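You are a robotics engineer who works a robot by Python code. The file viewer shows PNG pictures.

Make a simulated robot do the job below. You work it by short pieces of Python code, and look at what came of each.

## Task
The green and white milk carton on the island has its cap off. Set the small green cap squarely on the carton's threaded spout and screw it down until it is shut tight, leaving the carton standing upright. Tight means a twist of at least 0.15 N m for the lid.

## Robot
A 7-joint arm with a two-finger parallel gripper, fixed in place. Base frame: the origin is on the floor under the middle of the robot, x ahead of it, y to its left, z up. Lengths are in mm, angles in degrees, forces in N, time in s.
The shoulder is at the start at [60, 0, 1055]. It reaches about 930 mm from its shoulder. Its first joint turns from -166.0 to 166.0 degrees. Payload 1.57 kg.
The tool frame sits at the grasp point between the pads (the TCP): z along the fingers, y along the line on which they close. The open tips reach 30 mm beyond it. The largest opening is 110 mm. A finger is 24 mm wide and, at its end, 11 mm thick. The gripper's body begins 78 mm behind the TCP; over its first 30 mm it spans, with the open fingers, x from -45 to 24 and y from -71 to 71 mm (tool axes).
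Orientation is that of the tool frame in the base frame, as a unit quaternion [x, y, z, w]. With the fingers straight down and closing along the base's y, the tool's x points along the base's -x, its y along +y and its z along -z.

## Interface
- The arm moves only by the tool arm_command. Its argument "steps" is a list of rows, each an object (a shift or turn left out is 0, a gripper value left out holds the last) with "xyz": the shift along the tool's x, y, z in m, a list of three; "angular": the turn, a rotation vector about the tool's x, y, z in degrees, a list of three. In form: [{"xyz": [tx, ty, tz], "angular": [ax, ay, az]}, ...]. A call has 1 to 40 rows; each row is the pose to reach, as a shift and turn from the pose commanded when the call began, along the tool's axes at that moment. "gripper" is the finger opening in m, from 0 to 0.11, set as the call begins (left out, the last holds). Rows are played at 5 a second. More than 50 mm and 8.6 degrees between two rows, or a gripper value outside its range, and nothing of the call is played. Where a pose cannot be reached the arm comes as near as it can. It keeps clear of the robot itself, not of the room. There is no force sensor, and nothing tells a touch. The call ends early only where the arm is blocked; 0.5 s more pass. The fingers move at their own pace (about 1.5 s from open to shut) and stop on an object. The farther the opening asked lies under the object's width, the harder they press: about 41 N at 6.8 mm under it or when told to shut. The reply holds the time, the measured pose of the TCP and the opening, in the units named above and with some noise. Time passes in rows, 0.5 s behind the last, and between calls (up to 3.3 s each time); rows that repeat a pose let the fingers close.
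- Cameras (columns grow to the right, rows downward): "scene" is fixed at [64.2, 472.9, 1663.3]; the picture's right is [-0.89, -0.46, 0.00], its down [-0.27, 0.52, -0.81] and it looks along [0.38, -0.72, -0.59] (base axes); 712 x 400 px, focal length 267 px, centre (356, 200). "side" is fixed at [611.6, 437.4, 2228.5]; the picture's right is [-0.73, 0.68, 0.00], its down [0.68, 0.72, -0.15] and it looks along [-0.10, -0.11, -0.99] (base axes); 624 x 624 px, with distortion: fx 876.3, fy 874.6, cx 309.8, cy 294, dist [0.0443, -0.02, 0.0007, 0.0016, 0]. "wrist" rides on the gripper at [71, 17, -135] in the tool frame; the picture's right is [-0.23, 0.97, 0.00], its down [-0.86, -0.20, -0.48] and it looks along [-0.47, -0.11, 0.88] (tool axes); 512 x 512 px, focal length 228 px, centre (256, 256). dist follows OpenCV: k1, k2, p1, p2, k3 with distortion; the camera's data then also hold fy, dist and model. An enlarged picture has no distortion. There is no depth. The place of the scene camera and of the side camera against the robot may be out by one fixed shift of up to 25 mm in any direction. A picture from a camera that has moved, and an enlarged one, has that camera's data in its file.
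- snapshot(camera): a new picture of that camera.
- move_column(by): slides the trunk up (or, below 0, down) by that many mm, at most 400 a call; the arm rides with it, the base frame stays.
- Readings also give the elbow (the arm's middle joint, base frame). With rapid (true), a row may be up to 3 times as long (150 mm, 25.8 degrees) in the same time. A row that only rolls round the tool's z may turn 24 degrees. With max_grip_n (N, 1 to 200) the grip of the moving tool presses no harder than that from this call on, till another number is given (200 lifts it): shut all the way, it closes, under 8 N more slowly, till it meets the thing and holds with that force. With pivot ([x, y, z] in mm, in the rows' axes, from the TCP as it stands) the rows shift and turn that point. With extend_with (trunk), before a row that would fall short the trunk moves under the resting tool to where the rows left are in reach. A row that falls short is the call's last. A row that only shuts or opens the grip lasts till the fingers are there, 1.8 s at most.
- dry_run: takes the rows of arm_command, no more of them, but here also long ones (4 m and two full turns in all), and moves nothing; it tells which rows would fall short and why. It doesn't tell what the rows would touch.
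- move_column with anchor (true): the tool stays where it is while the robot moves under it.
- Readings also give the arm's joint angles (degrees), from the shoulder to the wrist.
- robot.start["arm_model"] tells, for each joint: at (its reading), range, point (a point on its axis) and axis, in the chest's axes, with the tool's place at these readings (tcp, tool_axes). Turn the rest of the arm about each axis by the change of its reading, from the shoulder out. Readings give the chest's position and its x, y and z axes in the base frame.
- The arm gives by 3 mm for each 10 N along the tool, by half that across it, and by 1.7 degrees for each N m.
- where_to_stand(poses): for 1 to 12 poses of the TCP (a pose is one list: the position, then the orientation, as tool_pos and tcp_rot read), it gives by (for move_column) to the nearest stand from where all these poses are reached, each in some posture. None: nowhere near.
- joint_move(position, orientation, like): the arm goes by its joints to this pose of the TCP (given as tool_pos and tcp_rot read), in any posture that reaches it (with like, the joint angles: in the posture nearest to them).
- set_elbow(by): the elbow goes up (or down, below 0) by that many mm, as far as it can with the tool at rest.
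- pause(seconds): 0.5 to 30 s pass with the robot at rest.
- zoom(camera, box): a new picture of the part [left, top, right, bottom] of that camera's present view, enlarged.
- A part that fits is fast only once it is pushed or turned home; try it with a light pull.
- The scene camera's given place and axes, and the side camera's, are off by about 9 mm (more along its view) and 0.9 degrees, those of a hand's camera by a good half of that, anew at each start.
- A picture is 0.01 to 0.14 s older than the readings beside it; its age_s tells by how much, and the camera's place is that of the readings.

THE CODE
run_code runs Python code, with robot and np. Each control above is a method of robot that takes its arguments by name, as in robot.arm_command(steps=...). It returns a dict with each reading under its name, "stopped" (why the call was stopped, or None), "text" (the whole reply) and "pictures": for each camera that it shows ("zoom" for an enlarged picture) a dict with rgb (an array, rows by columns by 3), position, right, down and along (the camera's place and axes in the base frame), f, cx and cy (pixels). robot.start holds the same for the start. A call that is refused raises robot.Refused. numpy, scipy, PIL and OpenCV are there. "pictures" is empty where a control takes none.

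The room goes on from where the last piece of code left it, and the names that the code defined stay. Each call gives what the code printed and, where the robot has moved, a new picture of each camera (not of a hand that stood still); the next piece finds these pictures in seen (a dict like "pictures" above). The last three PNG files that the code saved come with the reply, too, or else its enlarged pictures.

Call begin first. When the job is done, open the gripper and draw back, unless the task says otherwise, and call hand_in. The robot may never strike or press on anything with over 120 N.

Request:
begin()

```text
The code runs in /workdir/runs/start0.
clock: 0.0
tool_pos: [278.9, 253.3, 1316.2]
tcp_rot: [0.0, 1.0, 0.001, 0.0]
opening: 110.0
joint angles: [-49.2, -5.8, 3.7, 67.0, 0.0, 115.2, 49.2]
elbow: [68.7, 12.0, 1371.0]
trunk travel left (down, up): [-462.0, 128.0]
chest position: [-0.0, 0.9, 1055.0]
chest axes: [[1.0, 0.0004, 0.0], [-0.0004, 1.0, -0.0001], [0.0, 0.0001, 1.0]]
at 0 s; pictures: scene, wrist, side
```

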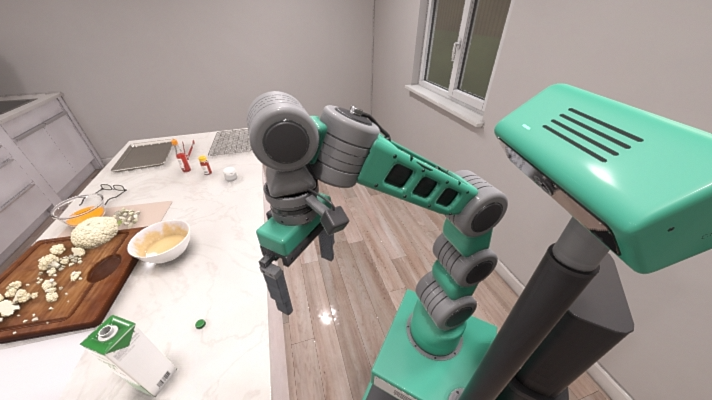

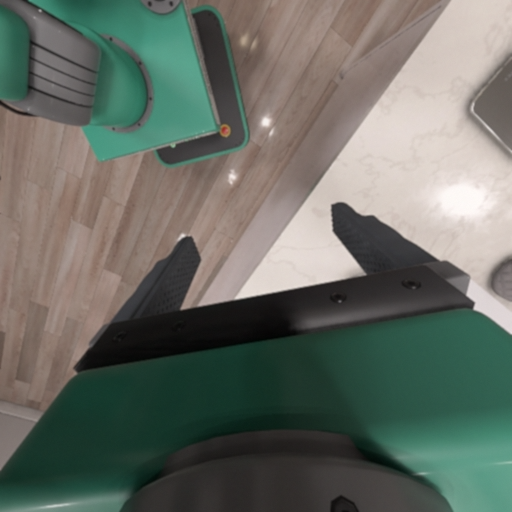

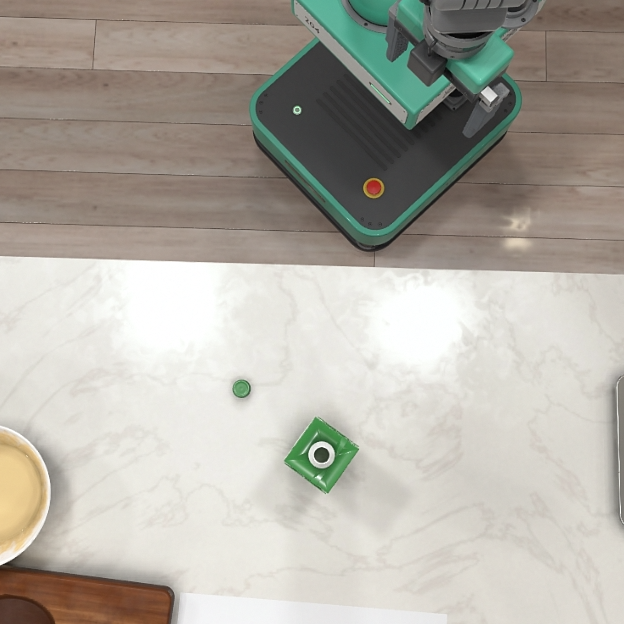

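```python
import numpy as np, cv2
from PIL import Image
np.set_printoptions(precision=3, suppress=True)
s=robot.start
for k,v in s.items():
    if k not in('pictures',): print(k,v)
for c,p in s['pictures'].items():
    print(c,{k:v for k,v in p.items() if k!='rgb'})
z1=robot.zoom(camera='side',box=[220,360,380,520])
z2=robot.zoom(camera='scene',box=[70,300,220,400])
for z in (z1,z2):
    p=z['pictures']['zoom']; print(p['rgb'].shape,{k:v for k,v in p.items() if k!='rgb'})
```

```text
stopped None
text clock: 0.0
tool_pos: [278.9, 253.3, 1316.2]
tcp_rot: [0.0, 1.0, 0.001, 0.0]
opening: 110.0
joint angles: [-49.2, -5.8, 3.7, 67.0, 0.0, 115.2, 49.2]
elbow: [68.7, 12.0, 1371.0]
trunk travel left (down, up): [-462.0, 128.0]
chest position: [-0.0, 0.9, 1055.0]
chest axes: [[1.0, 0.0004, 0.0], [-0.0004, 1.0, -0.0001], [0.0, 0.0001, 1.0]]
clock 0.0
tool_pos [278.9, 253.3, 1316.2]
tcp_rot [0.0, 1.0, 0.001, 0.0]
opening 110.0
joint angles [-49.2, -5.8, 3.7, 67.0, 0.0, 115.2, 49.2]
elbow [68.7, 12.0, 1371.0]
trunk travel left (down, up) [-462.0, 128.0]
chest position [-0.0, 0.9, 1055.0]
chest axes [[1.0, 0.0004, 0.0], [-0.0004, 1.0, -0.0001], [0.0, 0.0001, 1.0]]
arm_model {'at': [-49.24, -5.83, 3.69, 66.98, -0.01, 115.16, 49.23], 'range': [[-164.0, 164.0], [-84.0, 118.0], [-26.0, 95.0], [2.0, 147.0], [-84.0, 84.0], [-115.0, 115.0], [-172.0, 172.0]], 'point': [[60.0, -0.1, -164.0], [60.0, -0.1, 0.1], [49.6, -12.2, 155.7], [70.0, 11.5, 313.4], [232.8, 200.3, 471.5], [278.5, 253.3, 504.4], [278.5, 253.3, 434.4]], 'axis': [[0.0, 0.0001, -1.0], [-0.7575, 0.6529, 0.0001], [-0.7575, 0.6529, 0.0001], [-0.7575, 0.6529, 0.0001], [0.2776, 0.3222, -0.9051], [-0.7576, 0.6527, 0.0], [0.0001, 0.0001, -1.0]], 'slides': [False, False, False, False, False, False, False], 'tcp': [278.5, 253.3, 261.4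], 'tool_axes': [[-1.0, -0.0004, -0.0001], [-0.0004, 1.0, 0.0001], [0.0001, 0.0001, -1.0]]}
scene {'position': array([  64.2,  472.9, 1663.3]), 'right': array([-0.886, -0.464,  0.   ]), 'down': array([-0.273,  0.521, -0.809]), 'along': array([ 0.375, -0.717, -0.588]), 'f': 267.3, 'cx': 356.0, 'cy': 200.0, 'age_s': 0.023}
wrist {'position': array([ 208.2,  270. , 1452.1]), 'right': array([ 0.226,  0.974, -0.   ]), 'down': array([ 0.856, -0.199,  0.478]), 'along': array([ 0.466, -0.108, -0.878]), 'f': 227.8, 'cx': 256.0, 'cy': 256.0, 'age_s': 0.018}
side {'position': array([ 611.6,  437.4, 2228.5]), 'right': array([-0.73 ,  0.683,  0.   ]), 'down': array([ 0.676,  0.723, -0.146]), 'along': array([-0.1  , -0.107, -0.989]), 'f': 876.3, 'cx': 309.8, 'cy': 294.0, 'fy': 874.6, 'dist': array([ 0.044, -0.02 ,  0.001,  0.002,  0.   ]), 'model': 'radial', 'age_s': 0.033}
(624, 624, 3) {'position': array([ 611.6,  437.4, 2228.5]), 'right': array([-0.73 ,  0.683,  0.   ]), 'down': array([ 0.676,  0.723, -0.146]), 'along': array([-0.1  , -0.107, -0.989]), 'f': 3419.1, 'cx': 350.2, 'cy': -257.3, 'age_s': 0.033}
(400, 712, 3) {'position': array([  64.2,  472.9, 1663.3]), 'right': array([-0.886, -0.464,  0.   ]), 'down': array([-0.273,  0.521, -0.809]), 'along': array([ 0.375, -0.717, -0.588]), 'f': 1069.1, 'cx': 1200.0, 'cy': -400.0, 'age_s': 0.023}
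at 0 s; pictures: 002_zoom.png, 003_zoom.png
```

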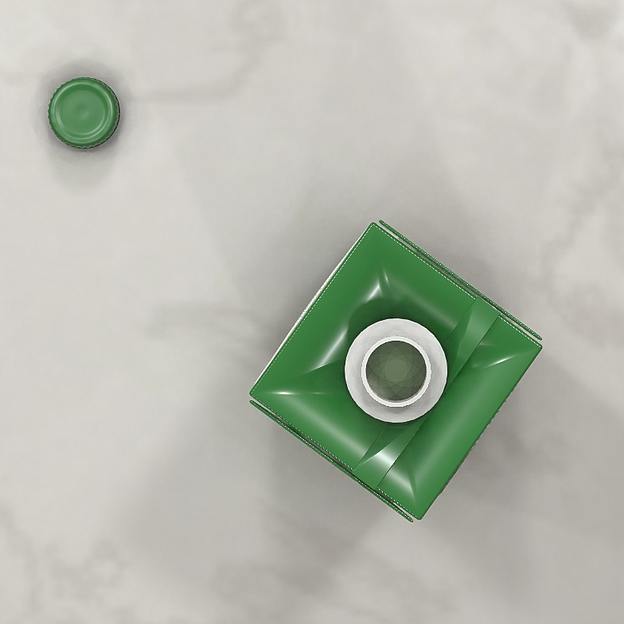

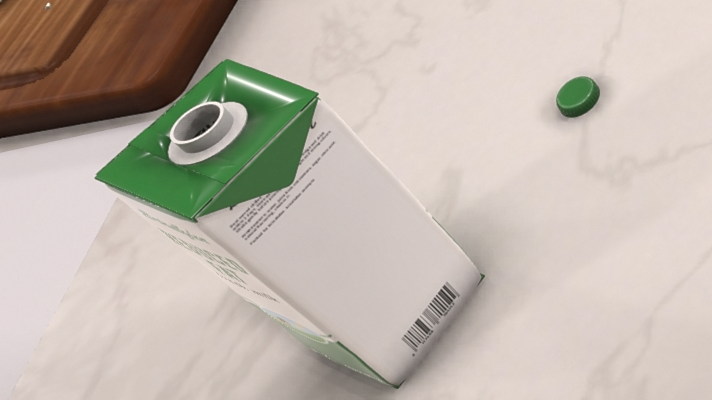

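```python
from scipy.spatial.transform import Rotation as Rot
def ray(p,u,v):
    if 'dist' in p:
        K=np.array([[p['f'],0,p['cx']],[0,p.get('fy',p['f']),p['cy']],[0,0,1.]])
        x,y=cv2.undistortPoints(np.array([[[u,v]]],float),K,np.array(p['dist'],float))[0,0]
    else:
        x=(u-p['cx'])/p['f']; y=(v-p['cy'])/p.get('fy',p['f'])
    d=np.array(p['along'])+x*np.array(p['right'])+y*np.array(p['down'])
    return np.array(p['position'],float),d/np.linalg.norm(d)
def tri(rays):
    A=np.zeros((3,3));b=np.zeros(3)
    for o,d in rays:
        M=np.eye(3)-np.outer(d,d);A+=M;b+=M@o
    X=np.linalg.solve(A,b)
    return X,[round(float(np.linalg.norm(np.cross(X-o,d))),2) for o,d in rays]
def onz(p,u,v,z):
    o,d=ray(p,u,v); return o+d*(z-o[2])/d[2]
def proj(p,X):
    X=np.atleast_2d(X)-p['position']
    z=X@p['along']
    return np.stack([p['cx']+p['f']*(X@p['right'])/z,p['cy']+p.get('fy',p['f'])*(X@p['down'])/z],1)
S=z1['pictures']['zoom'];C=z2['pictures']['zoom']
for n,a,b in [('cap',(84,112),(577,94)),('spout',(397,373),(198,123)),('c1',(374,223),(318,94)),('c2',(251,397),(227,60)),('c3',(420,519),(96,177)),('c4',(542,347),(195,220))]:
    print(n,tri([ray(S,*a),ray(C,*b)]))
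z3=robot.zoom(camera='side',box=[270,403,374,507])
z4=robot.zoom(camera='scene',box=[50,305,169,372])
z5=robot.zoom(camera='scene',box=[140,290,259,357])
```

```text
cap (array([649.122, 323.869, 929.642]), [7.85, 7.85])
spout (array([ 626.829,  467.123, 1147.912]), [8.4, 8.4])
c1 (array([ 600.157,  429.457, 1138.14 ]), [7.49, 7.49])
c2 (array([ 665.427,  441.632, 1135.282]), [8.41, 8.41])
c3 (array([ 652.706,  504.405, 1136.64 ]), [9.1, 9.1])
c4 (array([ 588.341,  492.416, 1136.463]), [8.79, 8.79])
at 0 s; pictures: 004_zoom.png, 005_zoom.png, 006_zoom.png
```

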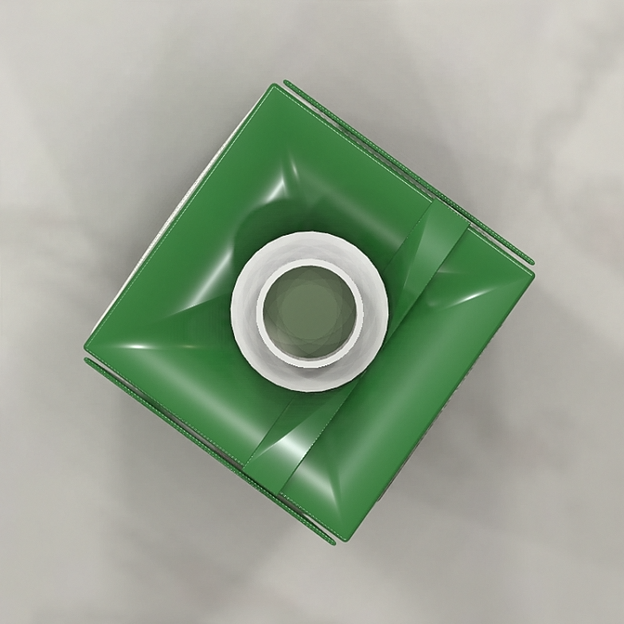

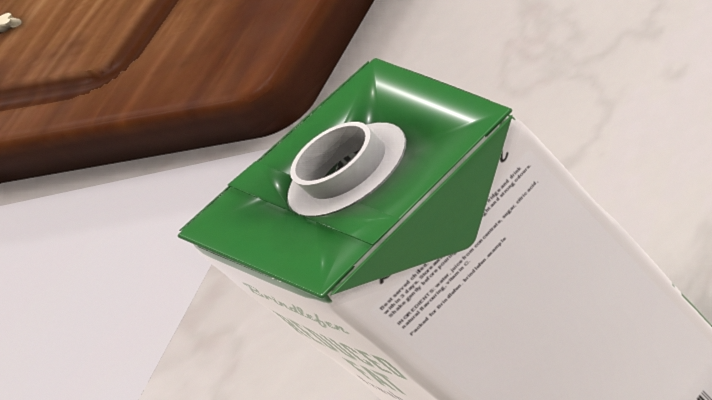

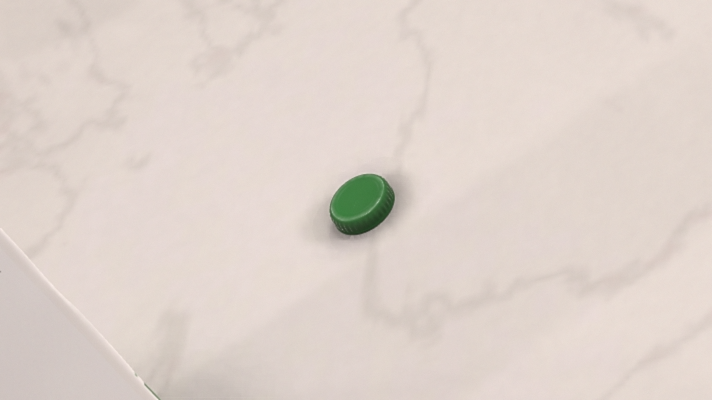

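```python
def Rdown(yaw,tilt=0,tdir=None):
    # yaw: direction (deg) of the tool's -x in the base plane; tilt: fingers lean toward tdir (default yaw)
    R0=Rot.from_euler('z',yaw,degrees=True)*Rot.from_quat([0,1,0,0])
    if tdir is None: tdir=yaw
    a=np.array([np.sin(np.radians(tdir)),-np.cos(np.radians(tdir)),0])
    return Rot.from_rotvec(a*np.radians(tilt))*R0
def pose(p,R): return [float(x) for x in p]+[float(x) for x in R.as_quat()]
print(Rdown(40,30).as_matrix())
for name,p in [('spout',(627,467,1170)),('cap',(649,324,950)),('near600',(523,381,1170)),('near560',(492,356,1170))]:
    for t in (0,15,30,45):
        r=robot.where_to_stand(poses=[pose(p,Rdown(40,t))])
        print(name,t,r['text'])
P=s['pictures']['side']
for uv in [(0,256),(312,265),(623,274),(50,490),(175,590),(618,380),(618,520),(445,614)]:
    print(uv,onz(P,*uv,920))
```

```text
[[-0.663 -0.643  0.383]
 [-0.557  0.766  0.321]
 [-0.5   -0.    -0.866]]
spout 0 by: None
spout 15 by: None
spout 30 by: 100.0
spout 45 by: 100.0
cap 0 by: None
cap 15 by: 100.0
cap 30 by: 100.0
cap 45 by: 0.0
near600 0 by: 100.0
near600 15 by: 100.0
near600 30 by: 100.0
near600 45 by: 0.0
near560 0 by: 100.0
near560 15 by: 100.0
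near560 30 by: 0.0
near560 45 by: 0.0
(0, 256) [782.23 -66.69 920.  ]
(312, 265) [446.731 266.014 920.   ]
(623, 274) [114.687 595.699 920.   ]
(50, 490) [952.744 248.751 920.   ]
(175, 590) [913.307 477.396 920.   ]
(618, 380) [234.995 701.18  920.   ]
(618, 520) [380.716 840.3   920.   ]
(445, 614) [654.168 763.903 920.   ]
at 0 s; pictures: scene, wrist, side
```

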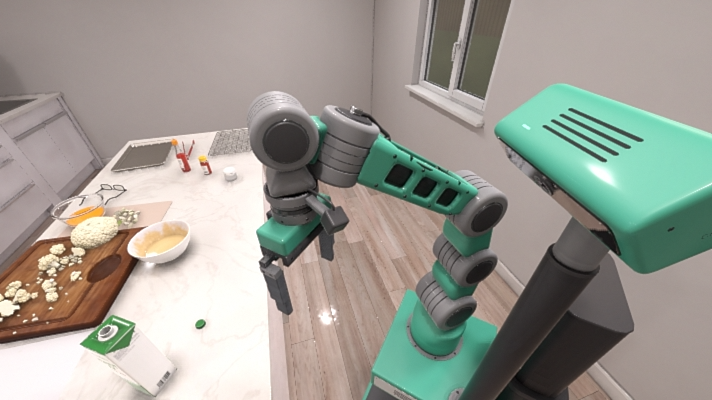

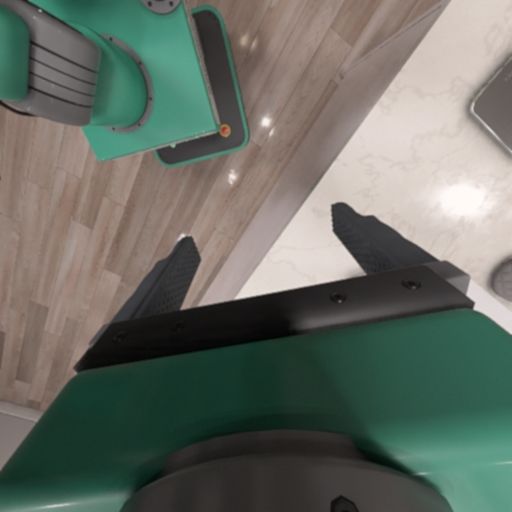

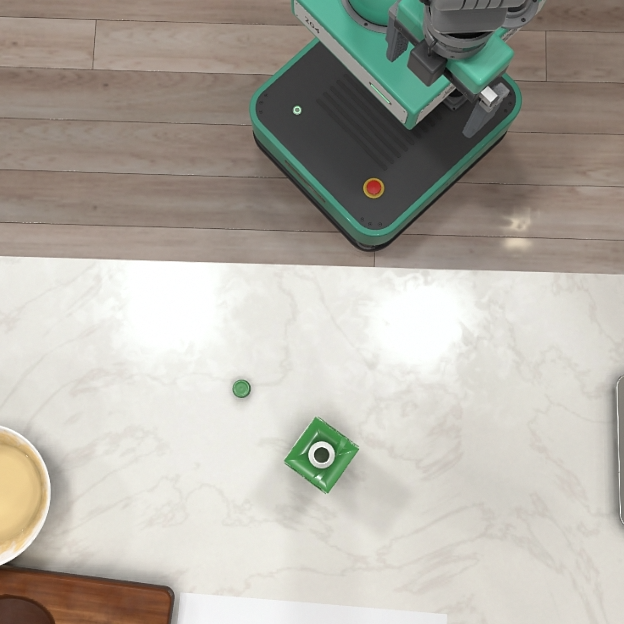

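```python
from scipy.optimize import least_squares
AM=s['arm_model']
def fk(q,chest=(0,0.9,1055),pts=False):
    T=np.eye(4);P=[]
    for i in range(7):
        a=np.array(AM['axis'][i]);a=a/np.linalg.norm(a);p=np.array(AM['point'][i])
        P.append(T[:3,:3]@p+T[:3,3]+chest)
        Rm=Rot.from_rotvec(a*np.radians(q[i]-AM['at'][i])).as_matrix()
        Ti=np.eye(4);Ti[:3,:3]=Rm;Ti[:3,3]=p-Rm@p
        T=T@Ti
    p=T[:3,:3]@np.array(AM['tcp'])+T[:3,3]+chest
    R=Rot.from_matrix(T[:3,:3]@np.array(AM['tool_axes']).T)
    return (p,R,np.array(P)) if pts else (p,R)
RNG=np.array(AM['range'])
def ik(p,R,q0,chest):
    def f(q):
        pp,RR=fk(q,chest)
        return np.r_[pp-p,np.degrees((RR*R.inv()).as_rotvec())*3,0.01*(q-q0)]
    q0=np.clip(np.array(q0,float),RNG[:,0]+.01,RNG[:,1]-.01)
    r=least_squares(f,q0,bounds=(RNG[:,0],RNG[:,1]))
    return r.x,np.linalg.norm(r.fun[:6])
ST={}
def upd(r):
    ST['p']=np.array(r['tool_pos']);ST['R']=Rot.from_quat(r['tcp_rot']);ST['q']=np.array(r['joint angles']);ST['r']=r
    return r
def show(r=None):
    r=r or ST['r']
    e=np.degrees((Rot.from_quat(r['tcp_rot'])*ST['Rc'].inv()).as_rotvec())
    print('t',r['clock'],'pos',r['tool_pos'],'err',np.round(np.array(r['tool_pos'])-ST['pc'],1),'roterr',np.round(e,2),'open',r['opening'],'q',r['joint angles'],'chest',r['chest position'][2],'stopped',r['stopped'])
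def rows_to(wps,step=25,astep=5,p0=None,R0=None):
    p0=ST['pc'] if p0 is None else p0;R0=ST['Rc'] if R0 is None else R0
    rows=[];pa,Ra=p0,R0
    for p,R in wps:
        p=np.array(p,float);rv=(R*Ra.inv()).as_rotvec()
        n=max(1,int(np.ceil(np.linalg.norm(p-pa)/step-1e-6)),int(np.ceil(np.degrees(np.linalg.norm(rv))/astep-1e-6)))
        for i in range(1,n+1):
            pi=pa+(p-pa)*i/n;Ri=Rot.from_rotvec(rv*i/n)*Ra
            rows.append((pi,Ri))
        pa,Ra=p,R
    return rows
def rel(rows,p0,R0):
    return [{'xyz':[float(x) for x in R0.inv().apply(p-p0)/1000],'angular':[float(x) for x in np.degrees((R0.inv()*R).as_rotvec())]} for p,R in rows]
def play(rows,**kw):
    for i in range(0,len(rows),40):
        ch=rows[i:i+40]
        r=upd(robot.arm_command(steps=rel(ch,ST['pc'],ST['Rc']),**kw))
        ST['pc'],ST['Rc']=ch[-1]
        if r['stopped']:
            print('STOPPED',r['text']);break
    return r
def go(p,R=None,step=25,astep=5,hold=1,quiet=False,**kw):
    R=ST['Rc'] if R is None else R
    rows=rows_to([(p,R)],step,astep)
    rows+= [rows[-1]]*hold
    r=play(rows,**kw)
    if not quiet: show(r)
    return r
def dry(p,R,**kw):
    rows=rows_to([(p,R)],40,8)
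    return robot.dry_run(steps=rel(rows,ST['pc'],ST['Rc']))['text']
r=upd(robot.move_column(by=120)); print(r['text'])
ST['pc']=ST['p'].copy();ST['Rc']=Rot.from_quat([0,1,0,0])
print(dry((470,330,1250),Rdown(40,0)))
```

```text
clock: 2.0
tool_pos: [279.5, 253.9, 1434.4]
tcp_rot: [0.0, 1.0, 0.001, 0.0]
opening: 110.0
joint angles: [-49.2, -5.5, 3.4, 66.8, 0.0, 115.4, 49.2]
elbow: [69.7, 11.3, 1489.9]
trunk travel left (down, up): [-582.0, 8.0]
chest position: [-0.4, -0.2, 1173.6]
chest axes: [[1.0, 0.0, 0.0], [0.0, 1.0, -0.0002], [0.0, 0.0002, 1.0]]
every row is in reach
at 2 s; pictures: scene, wrist, side
```

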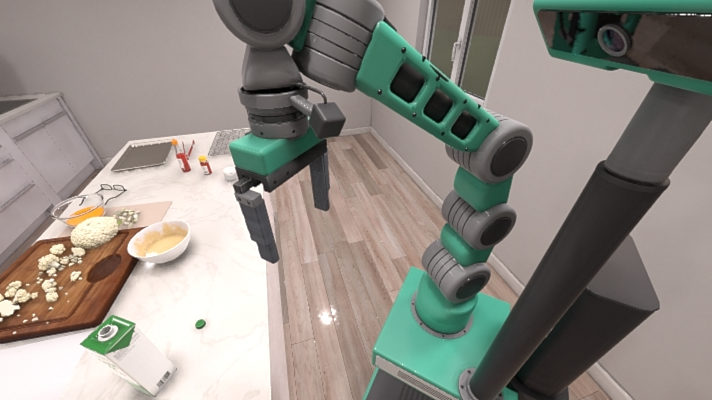

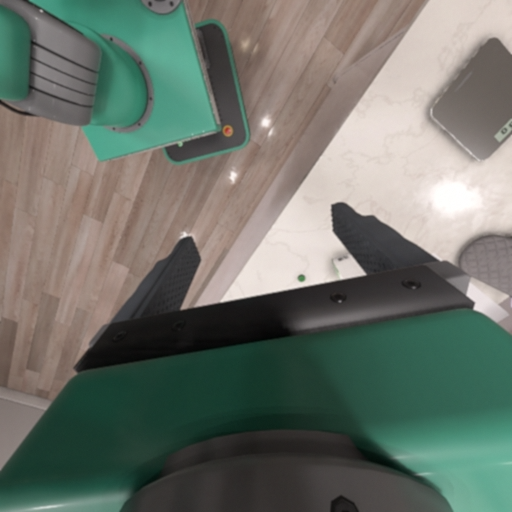

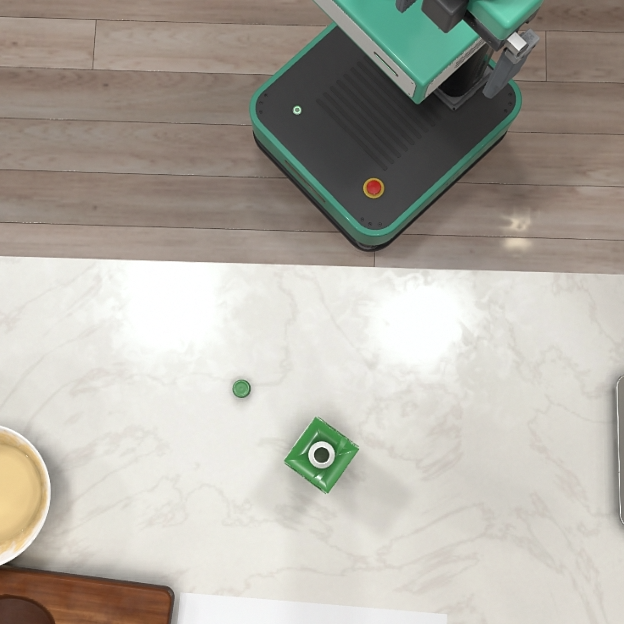

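```python
print(dry((540,380,1240),Rdown(40,20)))
r=go((540,380,1240),Rdown(40,20))
print(r['text'])
print(fk(ST['q'],r['chest position'])[0])
```

```text
every row is in reach
t 5.5 pos [540.3, 379.7, 1242.2] err [ 0.3 -0.3  2.2] roterr [ 0.08 -0.08  0.15] open 110.0 q [-30.0, 29.7, 40.4, 1.0, -73.9, 86.5, 64.4] chest 1177.7 stopped None
clock: 5.5
tool_pos: [540.3, 379.7, 1242.2]
tcp_rot: [-0.338, 0.925, 0.06, 0.164]
opening: 110.0
joint angles: [-30.0, 29.7, 40.4, 1.0, -73.9, 86.5, 64.4]
elbow: [264.4, 116.4, 1333.0]
joints allow a turn about the tool's z of: [140.0, -240.0]
trunk travel left (down, up): [-582.0, 8.0]
chest position: [0.0, 0.6, 1177.7]
chest axes: [[1.0, 0.0, -0.0002], [0.0, 1.0, -0.0003], [0.0002, 0.0003, 1.0]]
[ 539.686  379.648 1240.83 ]
at 6 s; pictures: scene, wrist, side
```

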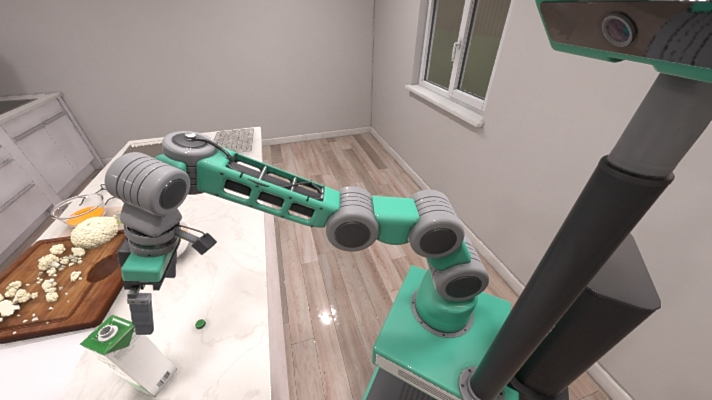

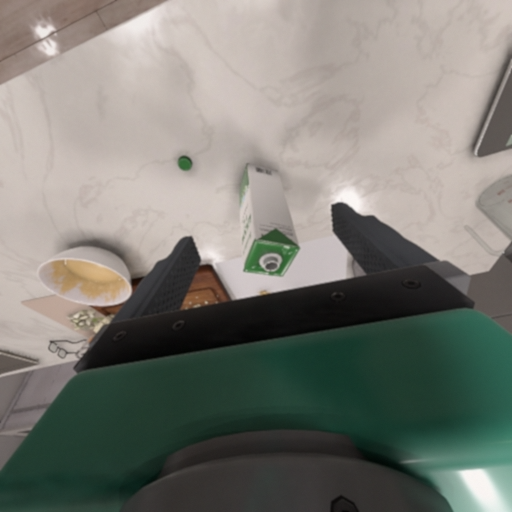

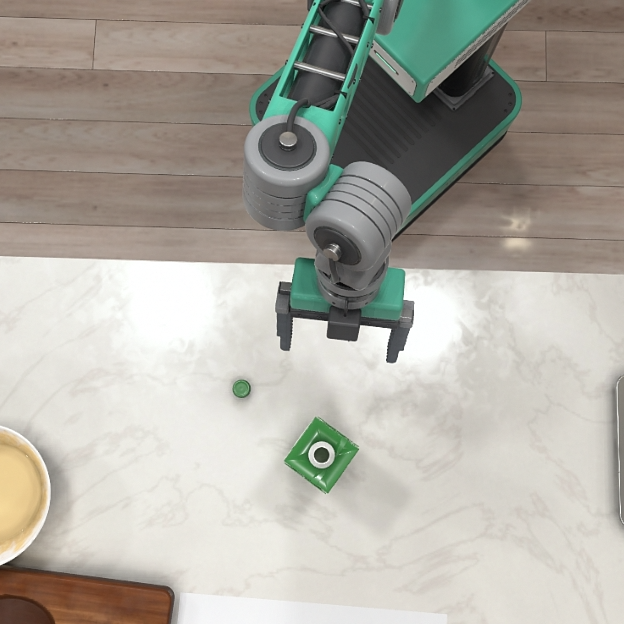

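```python
VIEWS=[]
def zoomat(cam,X=None,half=43,uv=None,save=None):
    if uv is None:
        p=robot.snapshot(camera=cam)['pictures'][cam]
        uv=proj(p,np.array(X,float))[0]
    u,v=uv
    W,H={'wrist':(512,512),'side':(624,624),'scene':(712,400)}[cam]
    hx=half*W/H;hy=half
    u=np.clip(u,hx,W-hx);v=np.clip(v,hy,H-hy)
    r=robot.zoom(camera=cam,box=[int(round(u-hx)),int(round(v-hy)),int(round(u+hx)),int(round(v+hy))])
    z=dict(r['pictures']['zoom']);z['tp']=np.array(r.get('tool_pos',ST['p']));z['tq']=np.array(r.get('tcp_rot',ST['R'].as_quat()));z['cam']=cam;z['pc']=ST['pc'].copy();z['Rc']=ST['Rc'];z['q']=ST['q'].copy()
    VIEWS.append(z)
    if save: Image.fromarray(z['rgb']).save(save)
    return z,r
z,r=zoomat('wrist',uv=(270,255));print(r['text'],{k:v for k,v in z.items() if k!='rgb'})
z,r=zoomat('wrist',uv=(185,163));print({k:v for k,v in z.items() if k!='rgb'})
z,r=zoomat('wrist',uv=(264,200));print({k:v for k,v in z.items() if k!='rgb'})
```

```text
5.95 times; it has an f, cx and cy of its own {'position': array([ 444.2,  321.1, 1344.8]), 'right': array([-0.464,  0.883,  0.077]), 'down': array([0.617, 0.259, 0.743]), 'along': array([ 0.636,  0.392, -0.665]), 'f': 1356.1, 'cx': 172.7, 'cy': 262.0, 'age_s': 0.022, 'tp': array([ 540.3,  379.7, 1242.2]), 'tq': array([-0.338,  0.925,  0.06 ,  0.164]), 'cam': 'wrist', 'pc': array([ 540.,  380., 1240.]), 'Rc': Rotation.from_matrix(array([[-0.72 , -0.643,  0.262],
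                            [-0.604,  0.766,  0.22 ],
                            [-0.342, -0.   , -0.94 ]])), 'q': array([-30. ,  29.7,  40.4,   1. , -73.9,  86.5,  64.4])}
{'position': array([ 444.2,  321.1, 1344.8]), 'right': array([-0.464,  0.883,  0.077]), 'down': array([0.617, 0.259, 0.743]), 'along': array([ 0.636,  0.392, -0.665]), 'f': 1356.1, 'cx': 678.7, 'cy': 809.7, 'age_s': 0.022, 'tp': array([ 540.3,  379.7, 1242.2]), 'tq': array([-0.338,  0.925,  0.06 ,  0.164]), 'cam': 'wrist', 'pc': array([ 540.,  380., 1240.]), 'Rc': Rotation.from_matrix(array([[-0.72 , -0.643,  0.262],
                            [-0.604,  0.766,  0.22 ],
                            [-0.342, -0.   , -0.94 ]])), 'q': array([-30. ,  29.7,  40.4,   1. , -73.9,  86.5,  64.4])}
{'position': array([ 444.2,  321.1, 1344.8]), 'right': array([-0.464,  0.883,  0.077]), 'down': array([0.617, 0.259, 0.743]), 'along': array([ 0.636,  0.392, -0.665]), 'f': 1356.1, 'cx': 208.4, 'cy': 589.4, 'age_s': 0.022, 'tp': array([ 540.3,  379.7, 1242.2]), 'tq': array([-0.338,  0.925,  0.06 ,  0.164]), 'cam': 'wrist', 'pc': array([ 540.,  380., 1240.]), 'Rc': Rotation.from_matrix(array([[-0.72 , -0.643,  0.262],
                            [-0.604,  0.766,  0.22 ],
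                            [-0.342, -0.   , -0.94 ]])), 'q': array([-30. ,  29.7,  40.4,   1. , -73.9,  86.5,  64.4])}
at 6 s; pictures: 030_zoom.png, 031_zoom.png, 032_zoom.png
```

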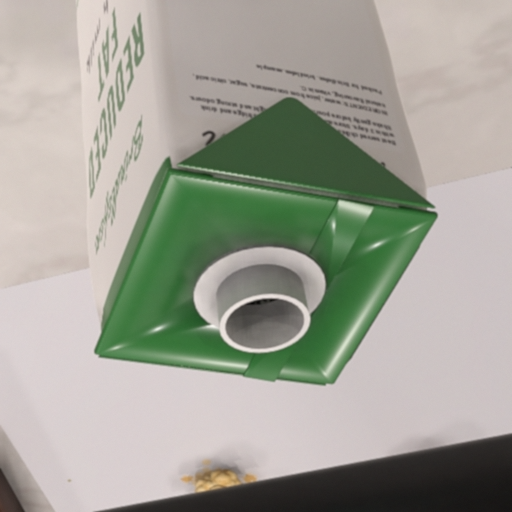

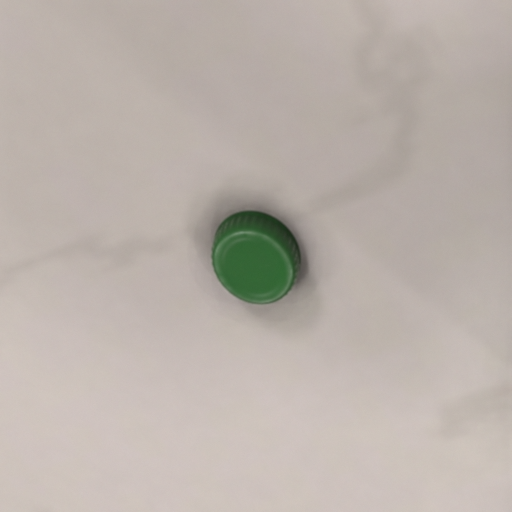

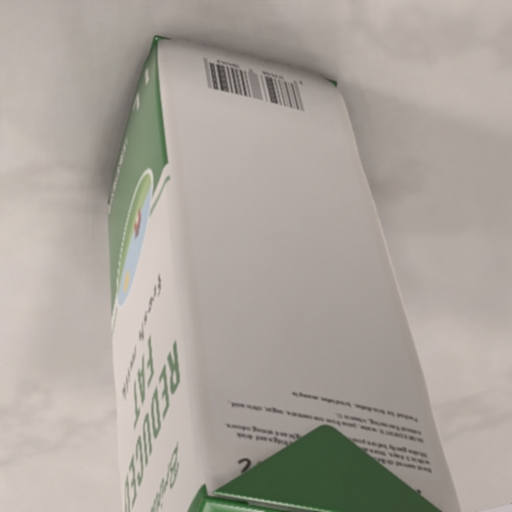

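```python
for i in range(4):
    r=upd(robot.pause(seconds=0.5)); print(r['tool_pos'],r['tcp_rot'],r['joint angles'],r['opening'])
    p=robot.snapshot(camera='wrist'); print(p.keys()); p=p['pictures']['wrist']
    print(repr(p['position']),p['along'].tolist(), ST['R'].inv().apply(p['position']-ST['p']), ST['R'].inv().apply(p['along']),ST['R'].inv().apply(p['right']))
print(robot.set_elbow(by=60)['text'])
```

```text
[540.2, 379.7, 1242.4] [-0.338, 0.925, 0.06, 0.165] [-29.9, 31.5, 38.4, 0.9, -77.2, 86.5, 67.6] 110.0
dict_keys(['stopped', 'text', 'taken', 'pictures'])
array([ 443.9,  321. , 1344.9]) [0.6374, 0.3922, -0.6633] [  69.169   17.15  -134.711] [-0.465 -0.111  0.878] [-0.229  0.973  0.002]
[539.9, 379.5, 1242.5] [-0.338, 0.925, 0.06, 0.164] [-29.9, 31.5, 38.3, 1.1, -77.1, 86.5, 67.5] 110.0
dict_keys(['stopped', 'text', 'taken', 'pictures'])
array([ 443.7,  320.9, 1345.1]) [0.6368, 0.392, -0.664] [  69.254   17.245 -134.617] [-0.466 -0.111  0.878] [-0.229  0.973  0.002]
[539.9, 379.6, 1242.4] [-0.338, 0.925, 0.06, 0.164] [-29.9, 31.5, 38.3, 1.1, -77.0, 86.5, 67.5] 110.0
dict_keys(['stopped', 'text', 'taken', 'pictures'])
array([ 443.8,  321. , 1345. ]) [0.6367, 0.3919, -0.6641] [  69.182   17.18  -134.591] [-0.466 -0.111  0.878] [-0.229  0.973  0.002]
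[539.9, 379.6, 1242.4] [-0.338, 0.925, 0.06, 0.164] [-29.9, 31.5, 38.3, 1.1, -77.0, 86.5, 67.5] 110.0
dict_keys(['stopped', 'text', 'taken', 'pictures'])
array([ 443.7,  321. , 1345. ]) [0.6368, 0.3919, -0.6641] [  69.254   17.245 -134.617] [-0.466 -0.111  0.878] [-0.229  0.973  0.001]
clock: 8.1
tool_pos: [539.9, 379.6, 1242.4]
tcp_rot: [-0.338, 0.925, 0.06, 0.164]
opening: 110.0
joint angles: [-29.9, 31.5, 38.3, 1.1, -77.0, 86.5, 67.5]
elbow: [269.2, 121.3, 1334.0]
out of reach, approached as far as the arm can: row 1
trunk travel left (down, up): [-586.0, 4.0]
chest position: [0.3, 0.5, 1179.8]
chest axes: [[1.0, 0.0, 0.0], [0.0, 1.0, -0.0001], [0.0, 0.0001, 1.0]]
at 8 s; pictures: scene, wrist, side
```

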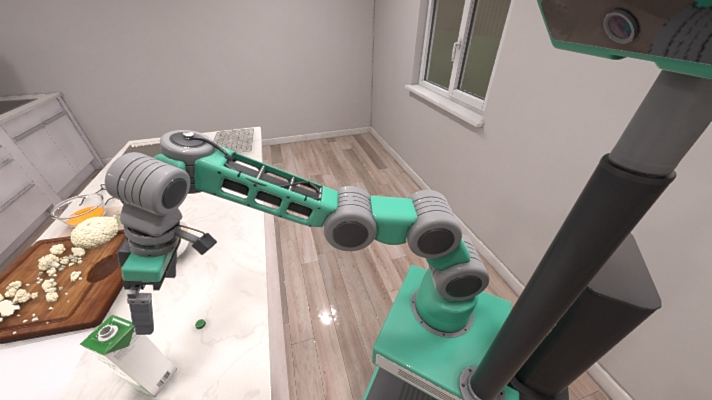

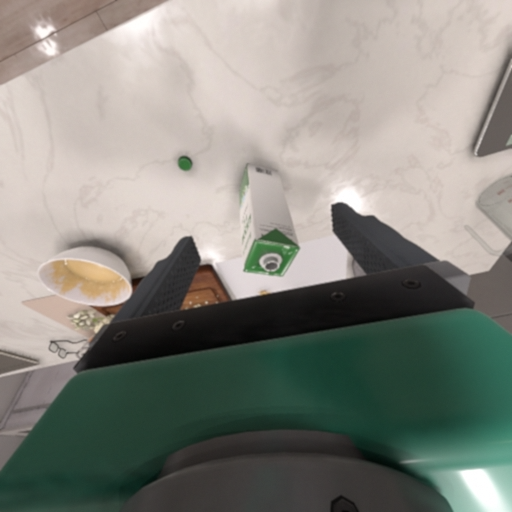

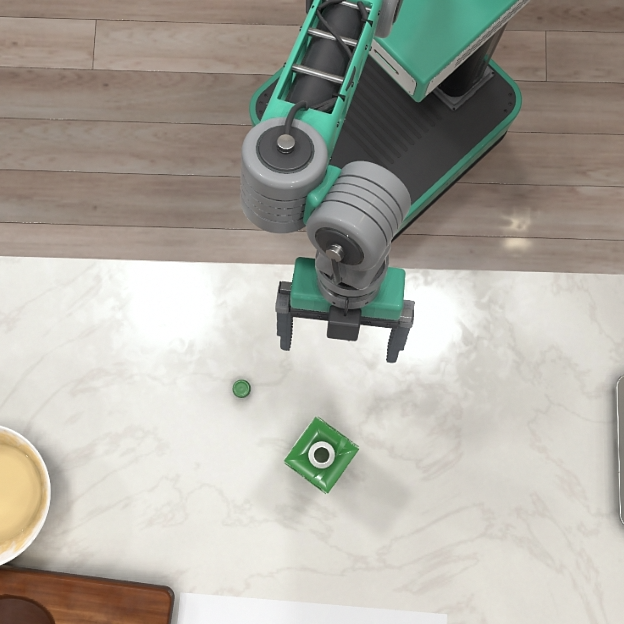

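```python
def ik5(p,R,q0,chest,j5=0,w=0.3):
    def f(q):
        pp,RR=fk(q,chest)
        return np.r_[pp-p,np.degrees((RR*R.inv()).as_rotvec())*3,0.01*(q-q0),w*(q[4]-j5),0.02*(q[2]-q[3])]
    q0=np.clip(np.array(q0,float),RNG[:,0]+.01,RNG[:,1]-.01)
    r=least_squares(f,q0,bounds=(RNG[:,0],RNG[:,1]))
    return r.x,np.linalg.norm(r.fun[:6])
def jm(p,R,q):
    r=upd(robot.joint_move(position=[float(x) for x in p],orientation=[float(x) for x in R.as_quat()],like=[float(x) for x in q]))
    ST['pc']=np.array(p,float);ST['Rc']=R;show(r);return r
p=np.array((510,340,1250.));R=Rdown(40,10)
q,e=ik5(p,R,[-38,20,20,30,0,90,0],ST['r']['chest position']);print(q,e)
r=jm(p,R,q)
SP=np.array([627,467,1148.]);CP=np.array([649,324,930.])
def calview():
    upd(robot.pause(seconds=0.5))
    p=robot.snapshot(camera='wrist')['pictures']['wrist']
    a,_=zoomat('wrist',uv=proj(p,SP)[0]);b,_=zoomat('wrist',uv=proj(p,CP)[0])
    return a,b
CAL=[(VIEWS[0],VIEWS[1])]
CAL.append(calview())
```

```text
[-36.585  10.667  26.662  50.081  -2.507  82.593  -0.874] 0.7910983832020657
t 10.2 pos [509.5, 340.4, 1250.9] err [-0.5  0.4  0.9] roterr [ 0.27 -0.04  0.16] open 110.0 q [-35.5, 8.9, 31.3, 47.3, -7.9, 82.3, 3.4] chest 1185.5 stopped None
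at 11 s; pictures: scene, wrist, side, 046_zoom.png, 047_zoom.png
```

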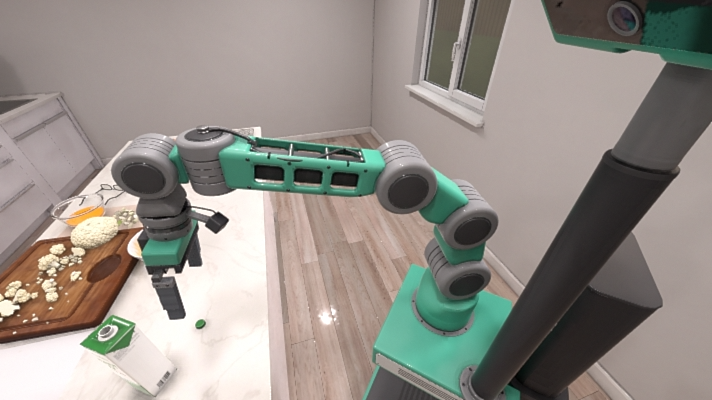

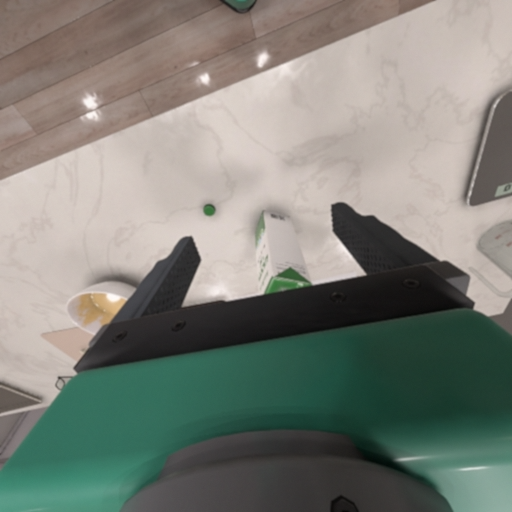

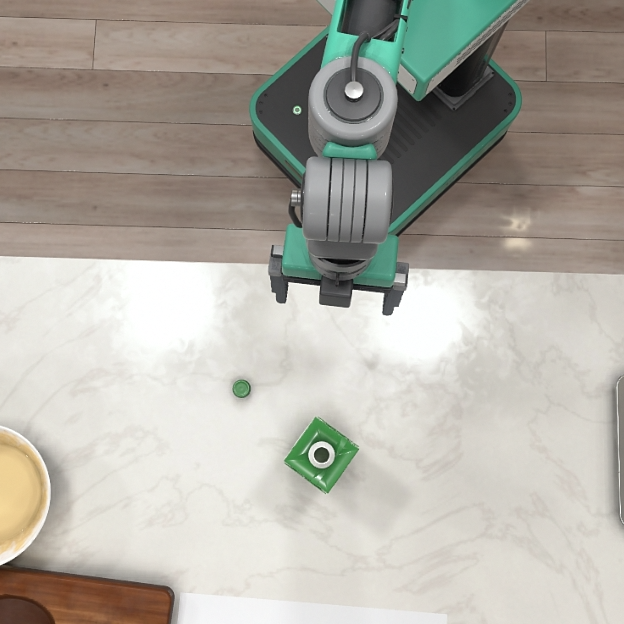

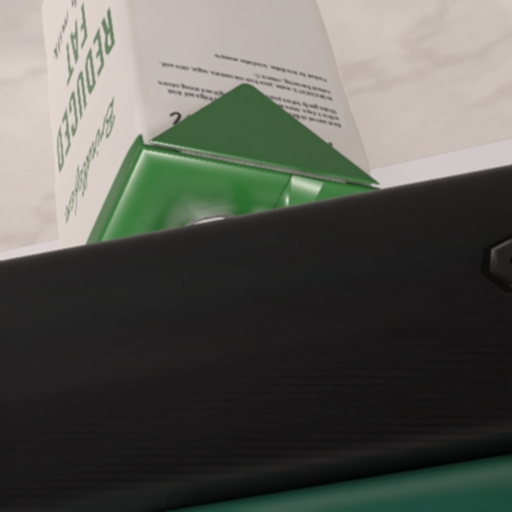

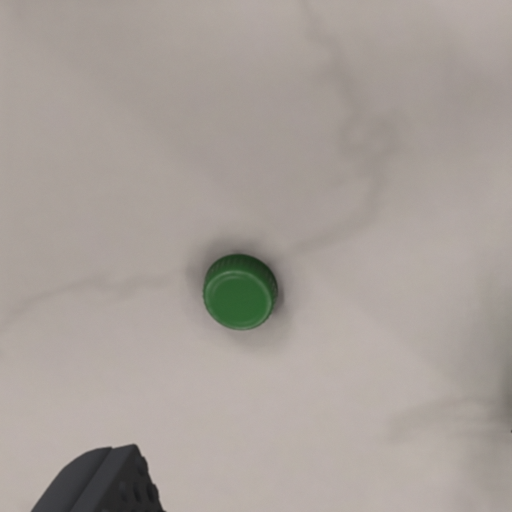

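```python
print(tri([ray(VIEWS[0],265,323),ray(S,397,373)]))
print(tri([ray(VIEWS[0],265,323),ray(C,198,123)]))
print(tri([ray(VIEWS[1],253,267),ray(S,84,112)]))
print(tri([ray(VIEWS[1],253,267),ray(CAL[1][1],239,298)]))
Rb=Rdown(40,35)
p=SP-Rb.apply([0,0,125]);print(p)
for roll in (0,80,-80,160,-160):
    R=Rb*Rot.from_euler('z',roll,degrees=True)
    print(roll,ik5(p,R,[-38,20,20,30,0,60,roll],ST['r']['chest position']))
```

```text
(array([ 631.858,  468.73 , 1154.611]), [8.02, 8.02])
(array([ 628.917,  459.208, 1153.449]), [6.06, 6.06])
(array([650.251, 329.92 , 962.913]), [4.48, 4.48])
(array([677.284, 326.07 , 912.433]), [1.18, 1.18])
[ 572.077  420.914 1250.394]
0 (array([-39.091,   4.775,  42.239,  44.32 ,  -0.832,  53.674,  -0.075]), np.float64(0.06293921731976904))
80 (array([-39.087,   4.777,  42.236,  44.321,  -0.835,  53.674,  79.925]), np.float64(0.06321385432736326))
-80 (array([-39.092,   4.766,  42.246,  44.326,  -0.831,  53.67 , -80.075]), np.float64(0.06290703058911197))
160 (array([-39.086,   4.768,  42.242,  44.328,  -0.836,  53.67 , 159.925]), np.float64(0.06327672443727382))
-160 (array([ -39.088,    4.764,   42.245,   44.33 ,   -0.835,   53.668,
       -160.075]), np.float64(0.06316998718257605))
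at 11 s; pictures: none, as the robot has not moved
```

```python
def montage(ims,name,cols=3,sz=None):
    ims=[cv2.resize(i,(sz,sz),interpolation=cv2.INTER_AREA) if sz else i for i in ims]
    h=max(i.shape[0] for i in ims);w=max(i.shape[1] for i in ims)
    rows=(len(ims)+cols-1)//cols
    M=np.zeros((rows*h,cols*w,3),np.uint8)
    for k,i in enumerate(ims): M[k//cols*h:k//cols*h+i.shape[0],k%cols*w:k%cols*w+i.shape[1]]=i
    Image.fromarray(M).save(name)
pv=np.array([572,421,1255.])
go(pv,Rb);CAL.append(calview())
for roll in (75,150,75,0,-75,-150):
    go(pv,Rb*Rot.from_euler('z',roll,degrees=True),astep=8)
    if not(roll in(0,) or (roll==75 and len(CAL)>4)): CAL.append(calview())
print(len(CAL))
montage([a['rgb'] for a,b in CAL[2:]],'m1.png');montage([b['rgb'] for a,b in CAL[2:]],'m2.png')
```

```text
t 12.9 pos [572.5, 421.2, 1255.9] err [0.5 0.2 0.9] roterr [0.07 0.09 0.13] open 110.0 q [-38.9, 6.3, 37.7, 47.5, -1.3, 53.4, 0.1] chest 1185.5 stopped None
t 16.1 pos [571.8, 420.4, 1254.9] err [-0.2 -0.6 -0.1] roterr [-0.07  0.06  0.1 ] open 110.0 q [-39.2, 6.6, 36.6, 48.9, -0.7, 53.0, 74.8] chest 1185.5 stopped None
t 19.3 pos [571.9, 420.7, 1254.8] err [-0.1 -0.3 -0.2] roterr [ 0.03  0.13 -0.02] open 110.0 q [-39.1, 7.1, 35.4, 49.8, -1.0, 52.8, 150.2] chest 1185.5 stopped None
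t 22.2 pos [573.4, 421.0, 1255.1] err [1.4 0.  0.1] roterr [-0.02 -0.1   0.19] open 110.0 q [-39.1, 7.6, 34.2, 49.9, -1.0, 53.3, 74.9] chest 1180.0 stopped None
t 25.4 pos [573.2, 420.9, 1255.8] err [ 1.2 -0.1  0.8] roterr [ 0.11 -0.13 -0.13] open 110.0 q [-39.0, 7.9, 33.4, 50.5, -1.0, 53.2, 0.0] chest 1180.0 stopped None
t 27.7 pos [571.6, 421.5, 1254.6] err [-0.4  0.5 -0.4] roterr [0.   0.24 0.3 ] open 110.0 q [-38.9, 8.2, 32.7, 50.9, -1.5, 53.3, -74.8] chest 1180.0 stopped None
t 30.7 pos [572.0, 419.4, 1255.0] err [ 0.  -1.6  0. ] roterr [-0.07 -0.1   0.07] open 110.0 q [-39.1, 8.0, 32.3, 51.8, -0.9, 52.8, -150.1] chest 1180.0 stopped None
7
at 31 s; pictures: scene, wrist, side, m1.png, m2.png
```

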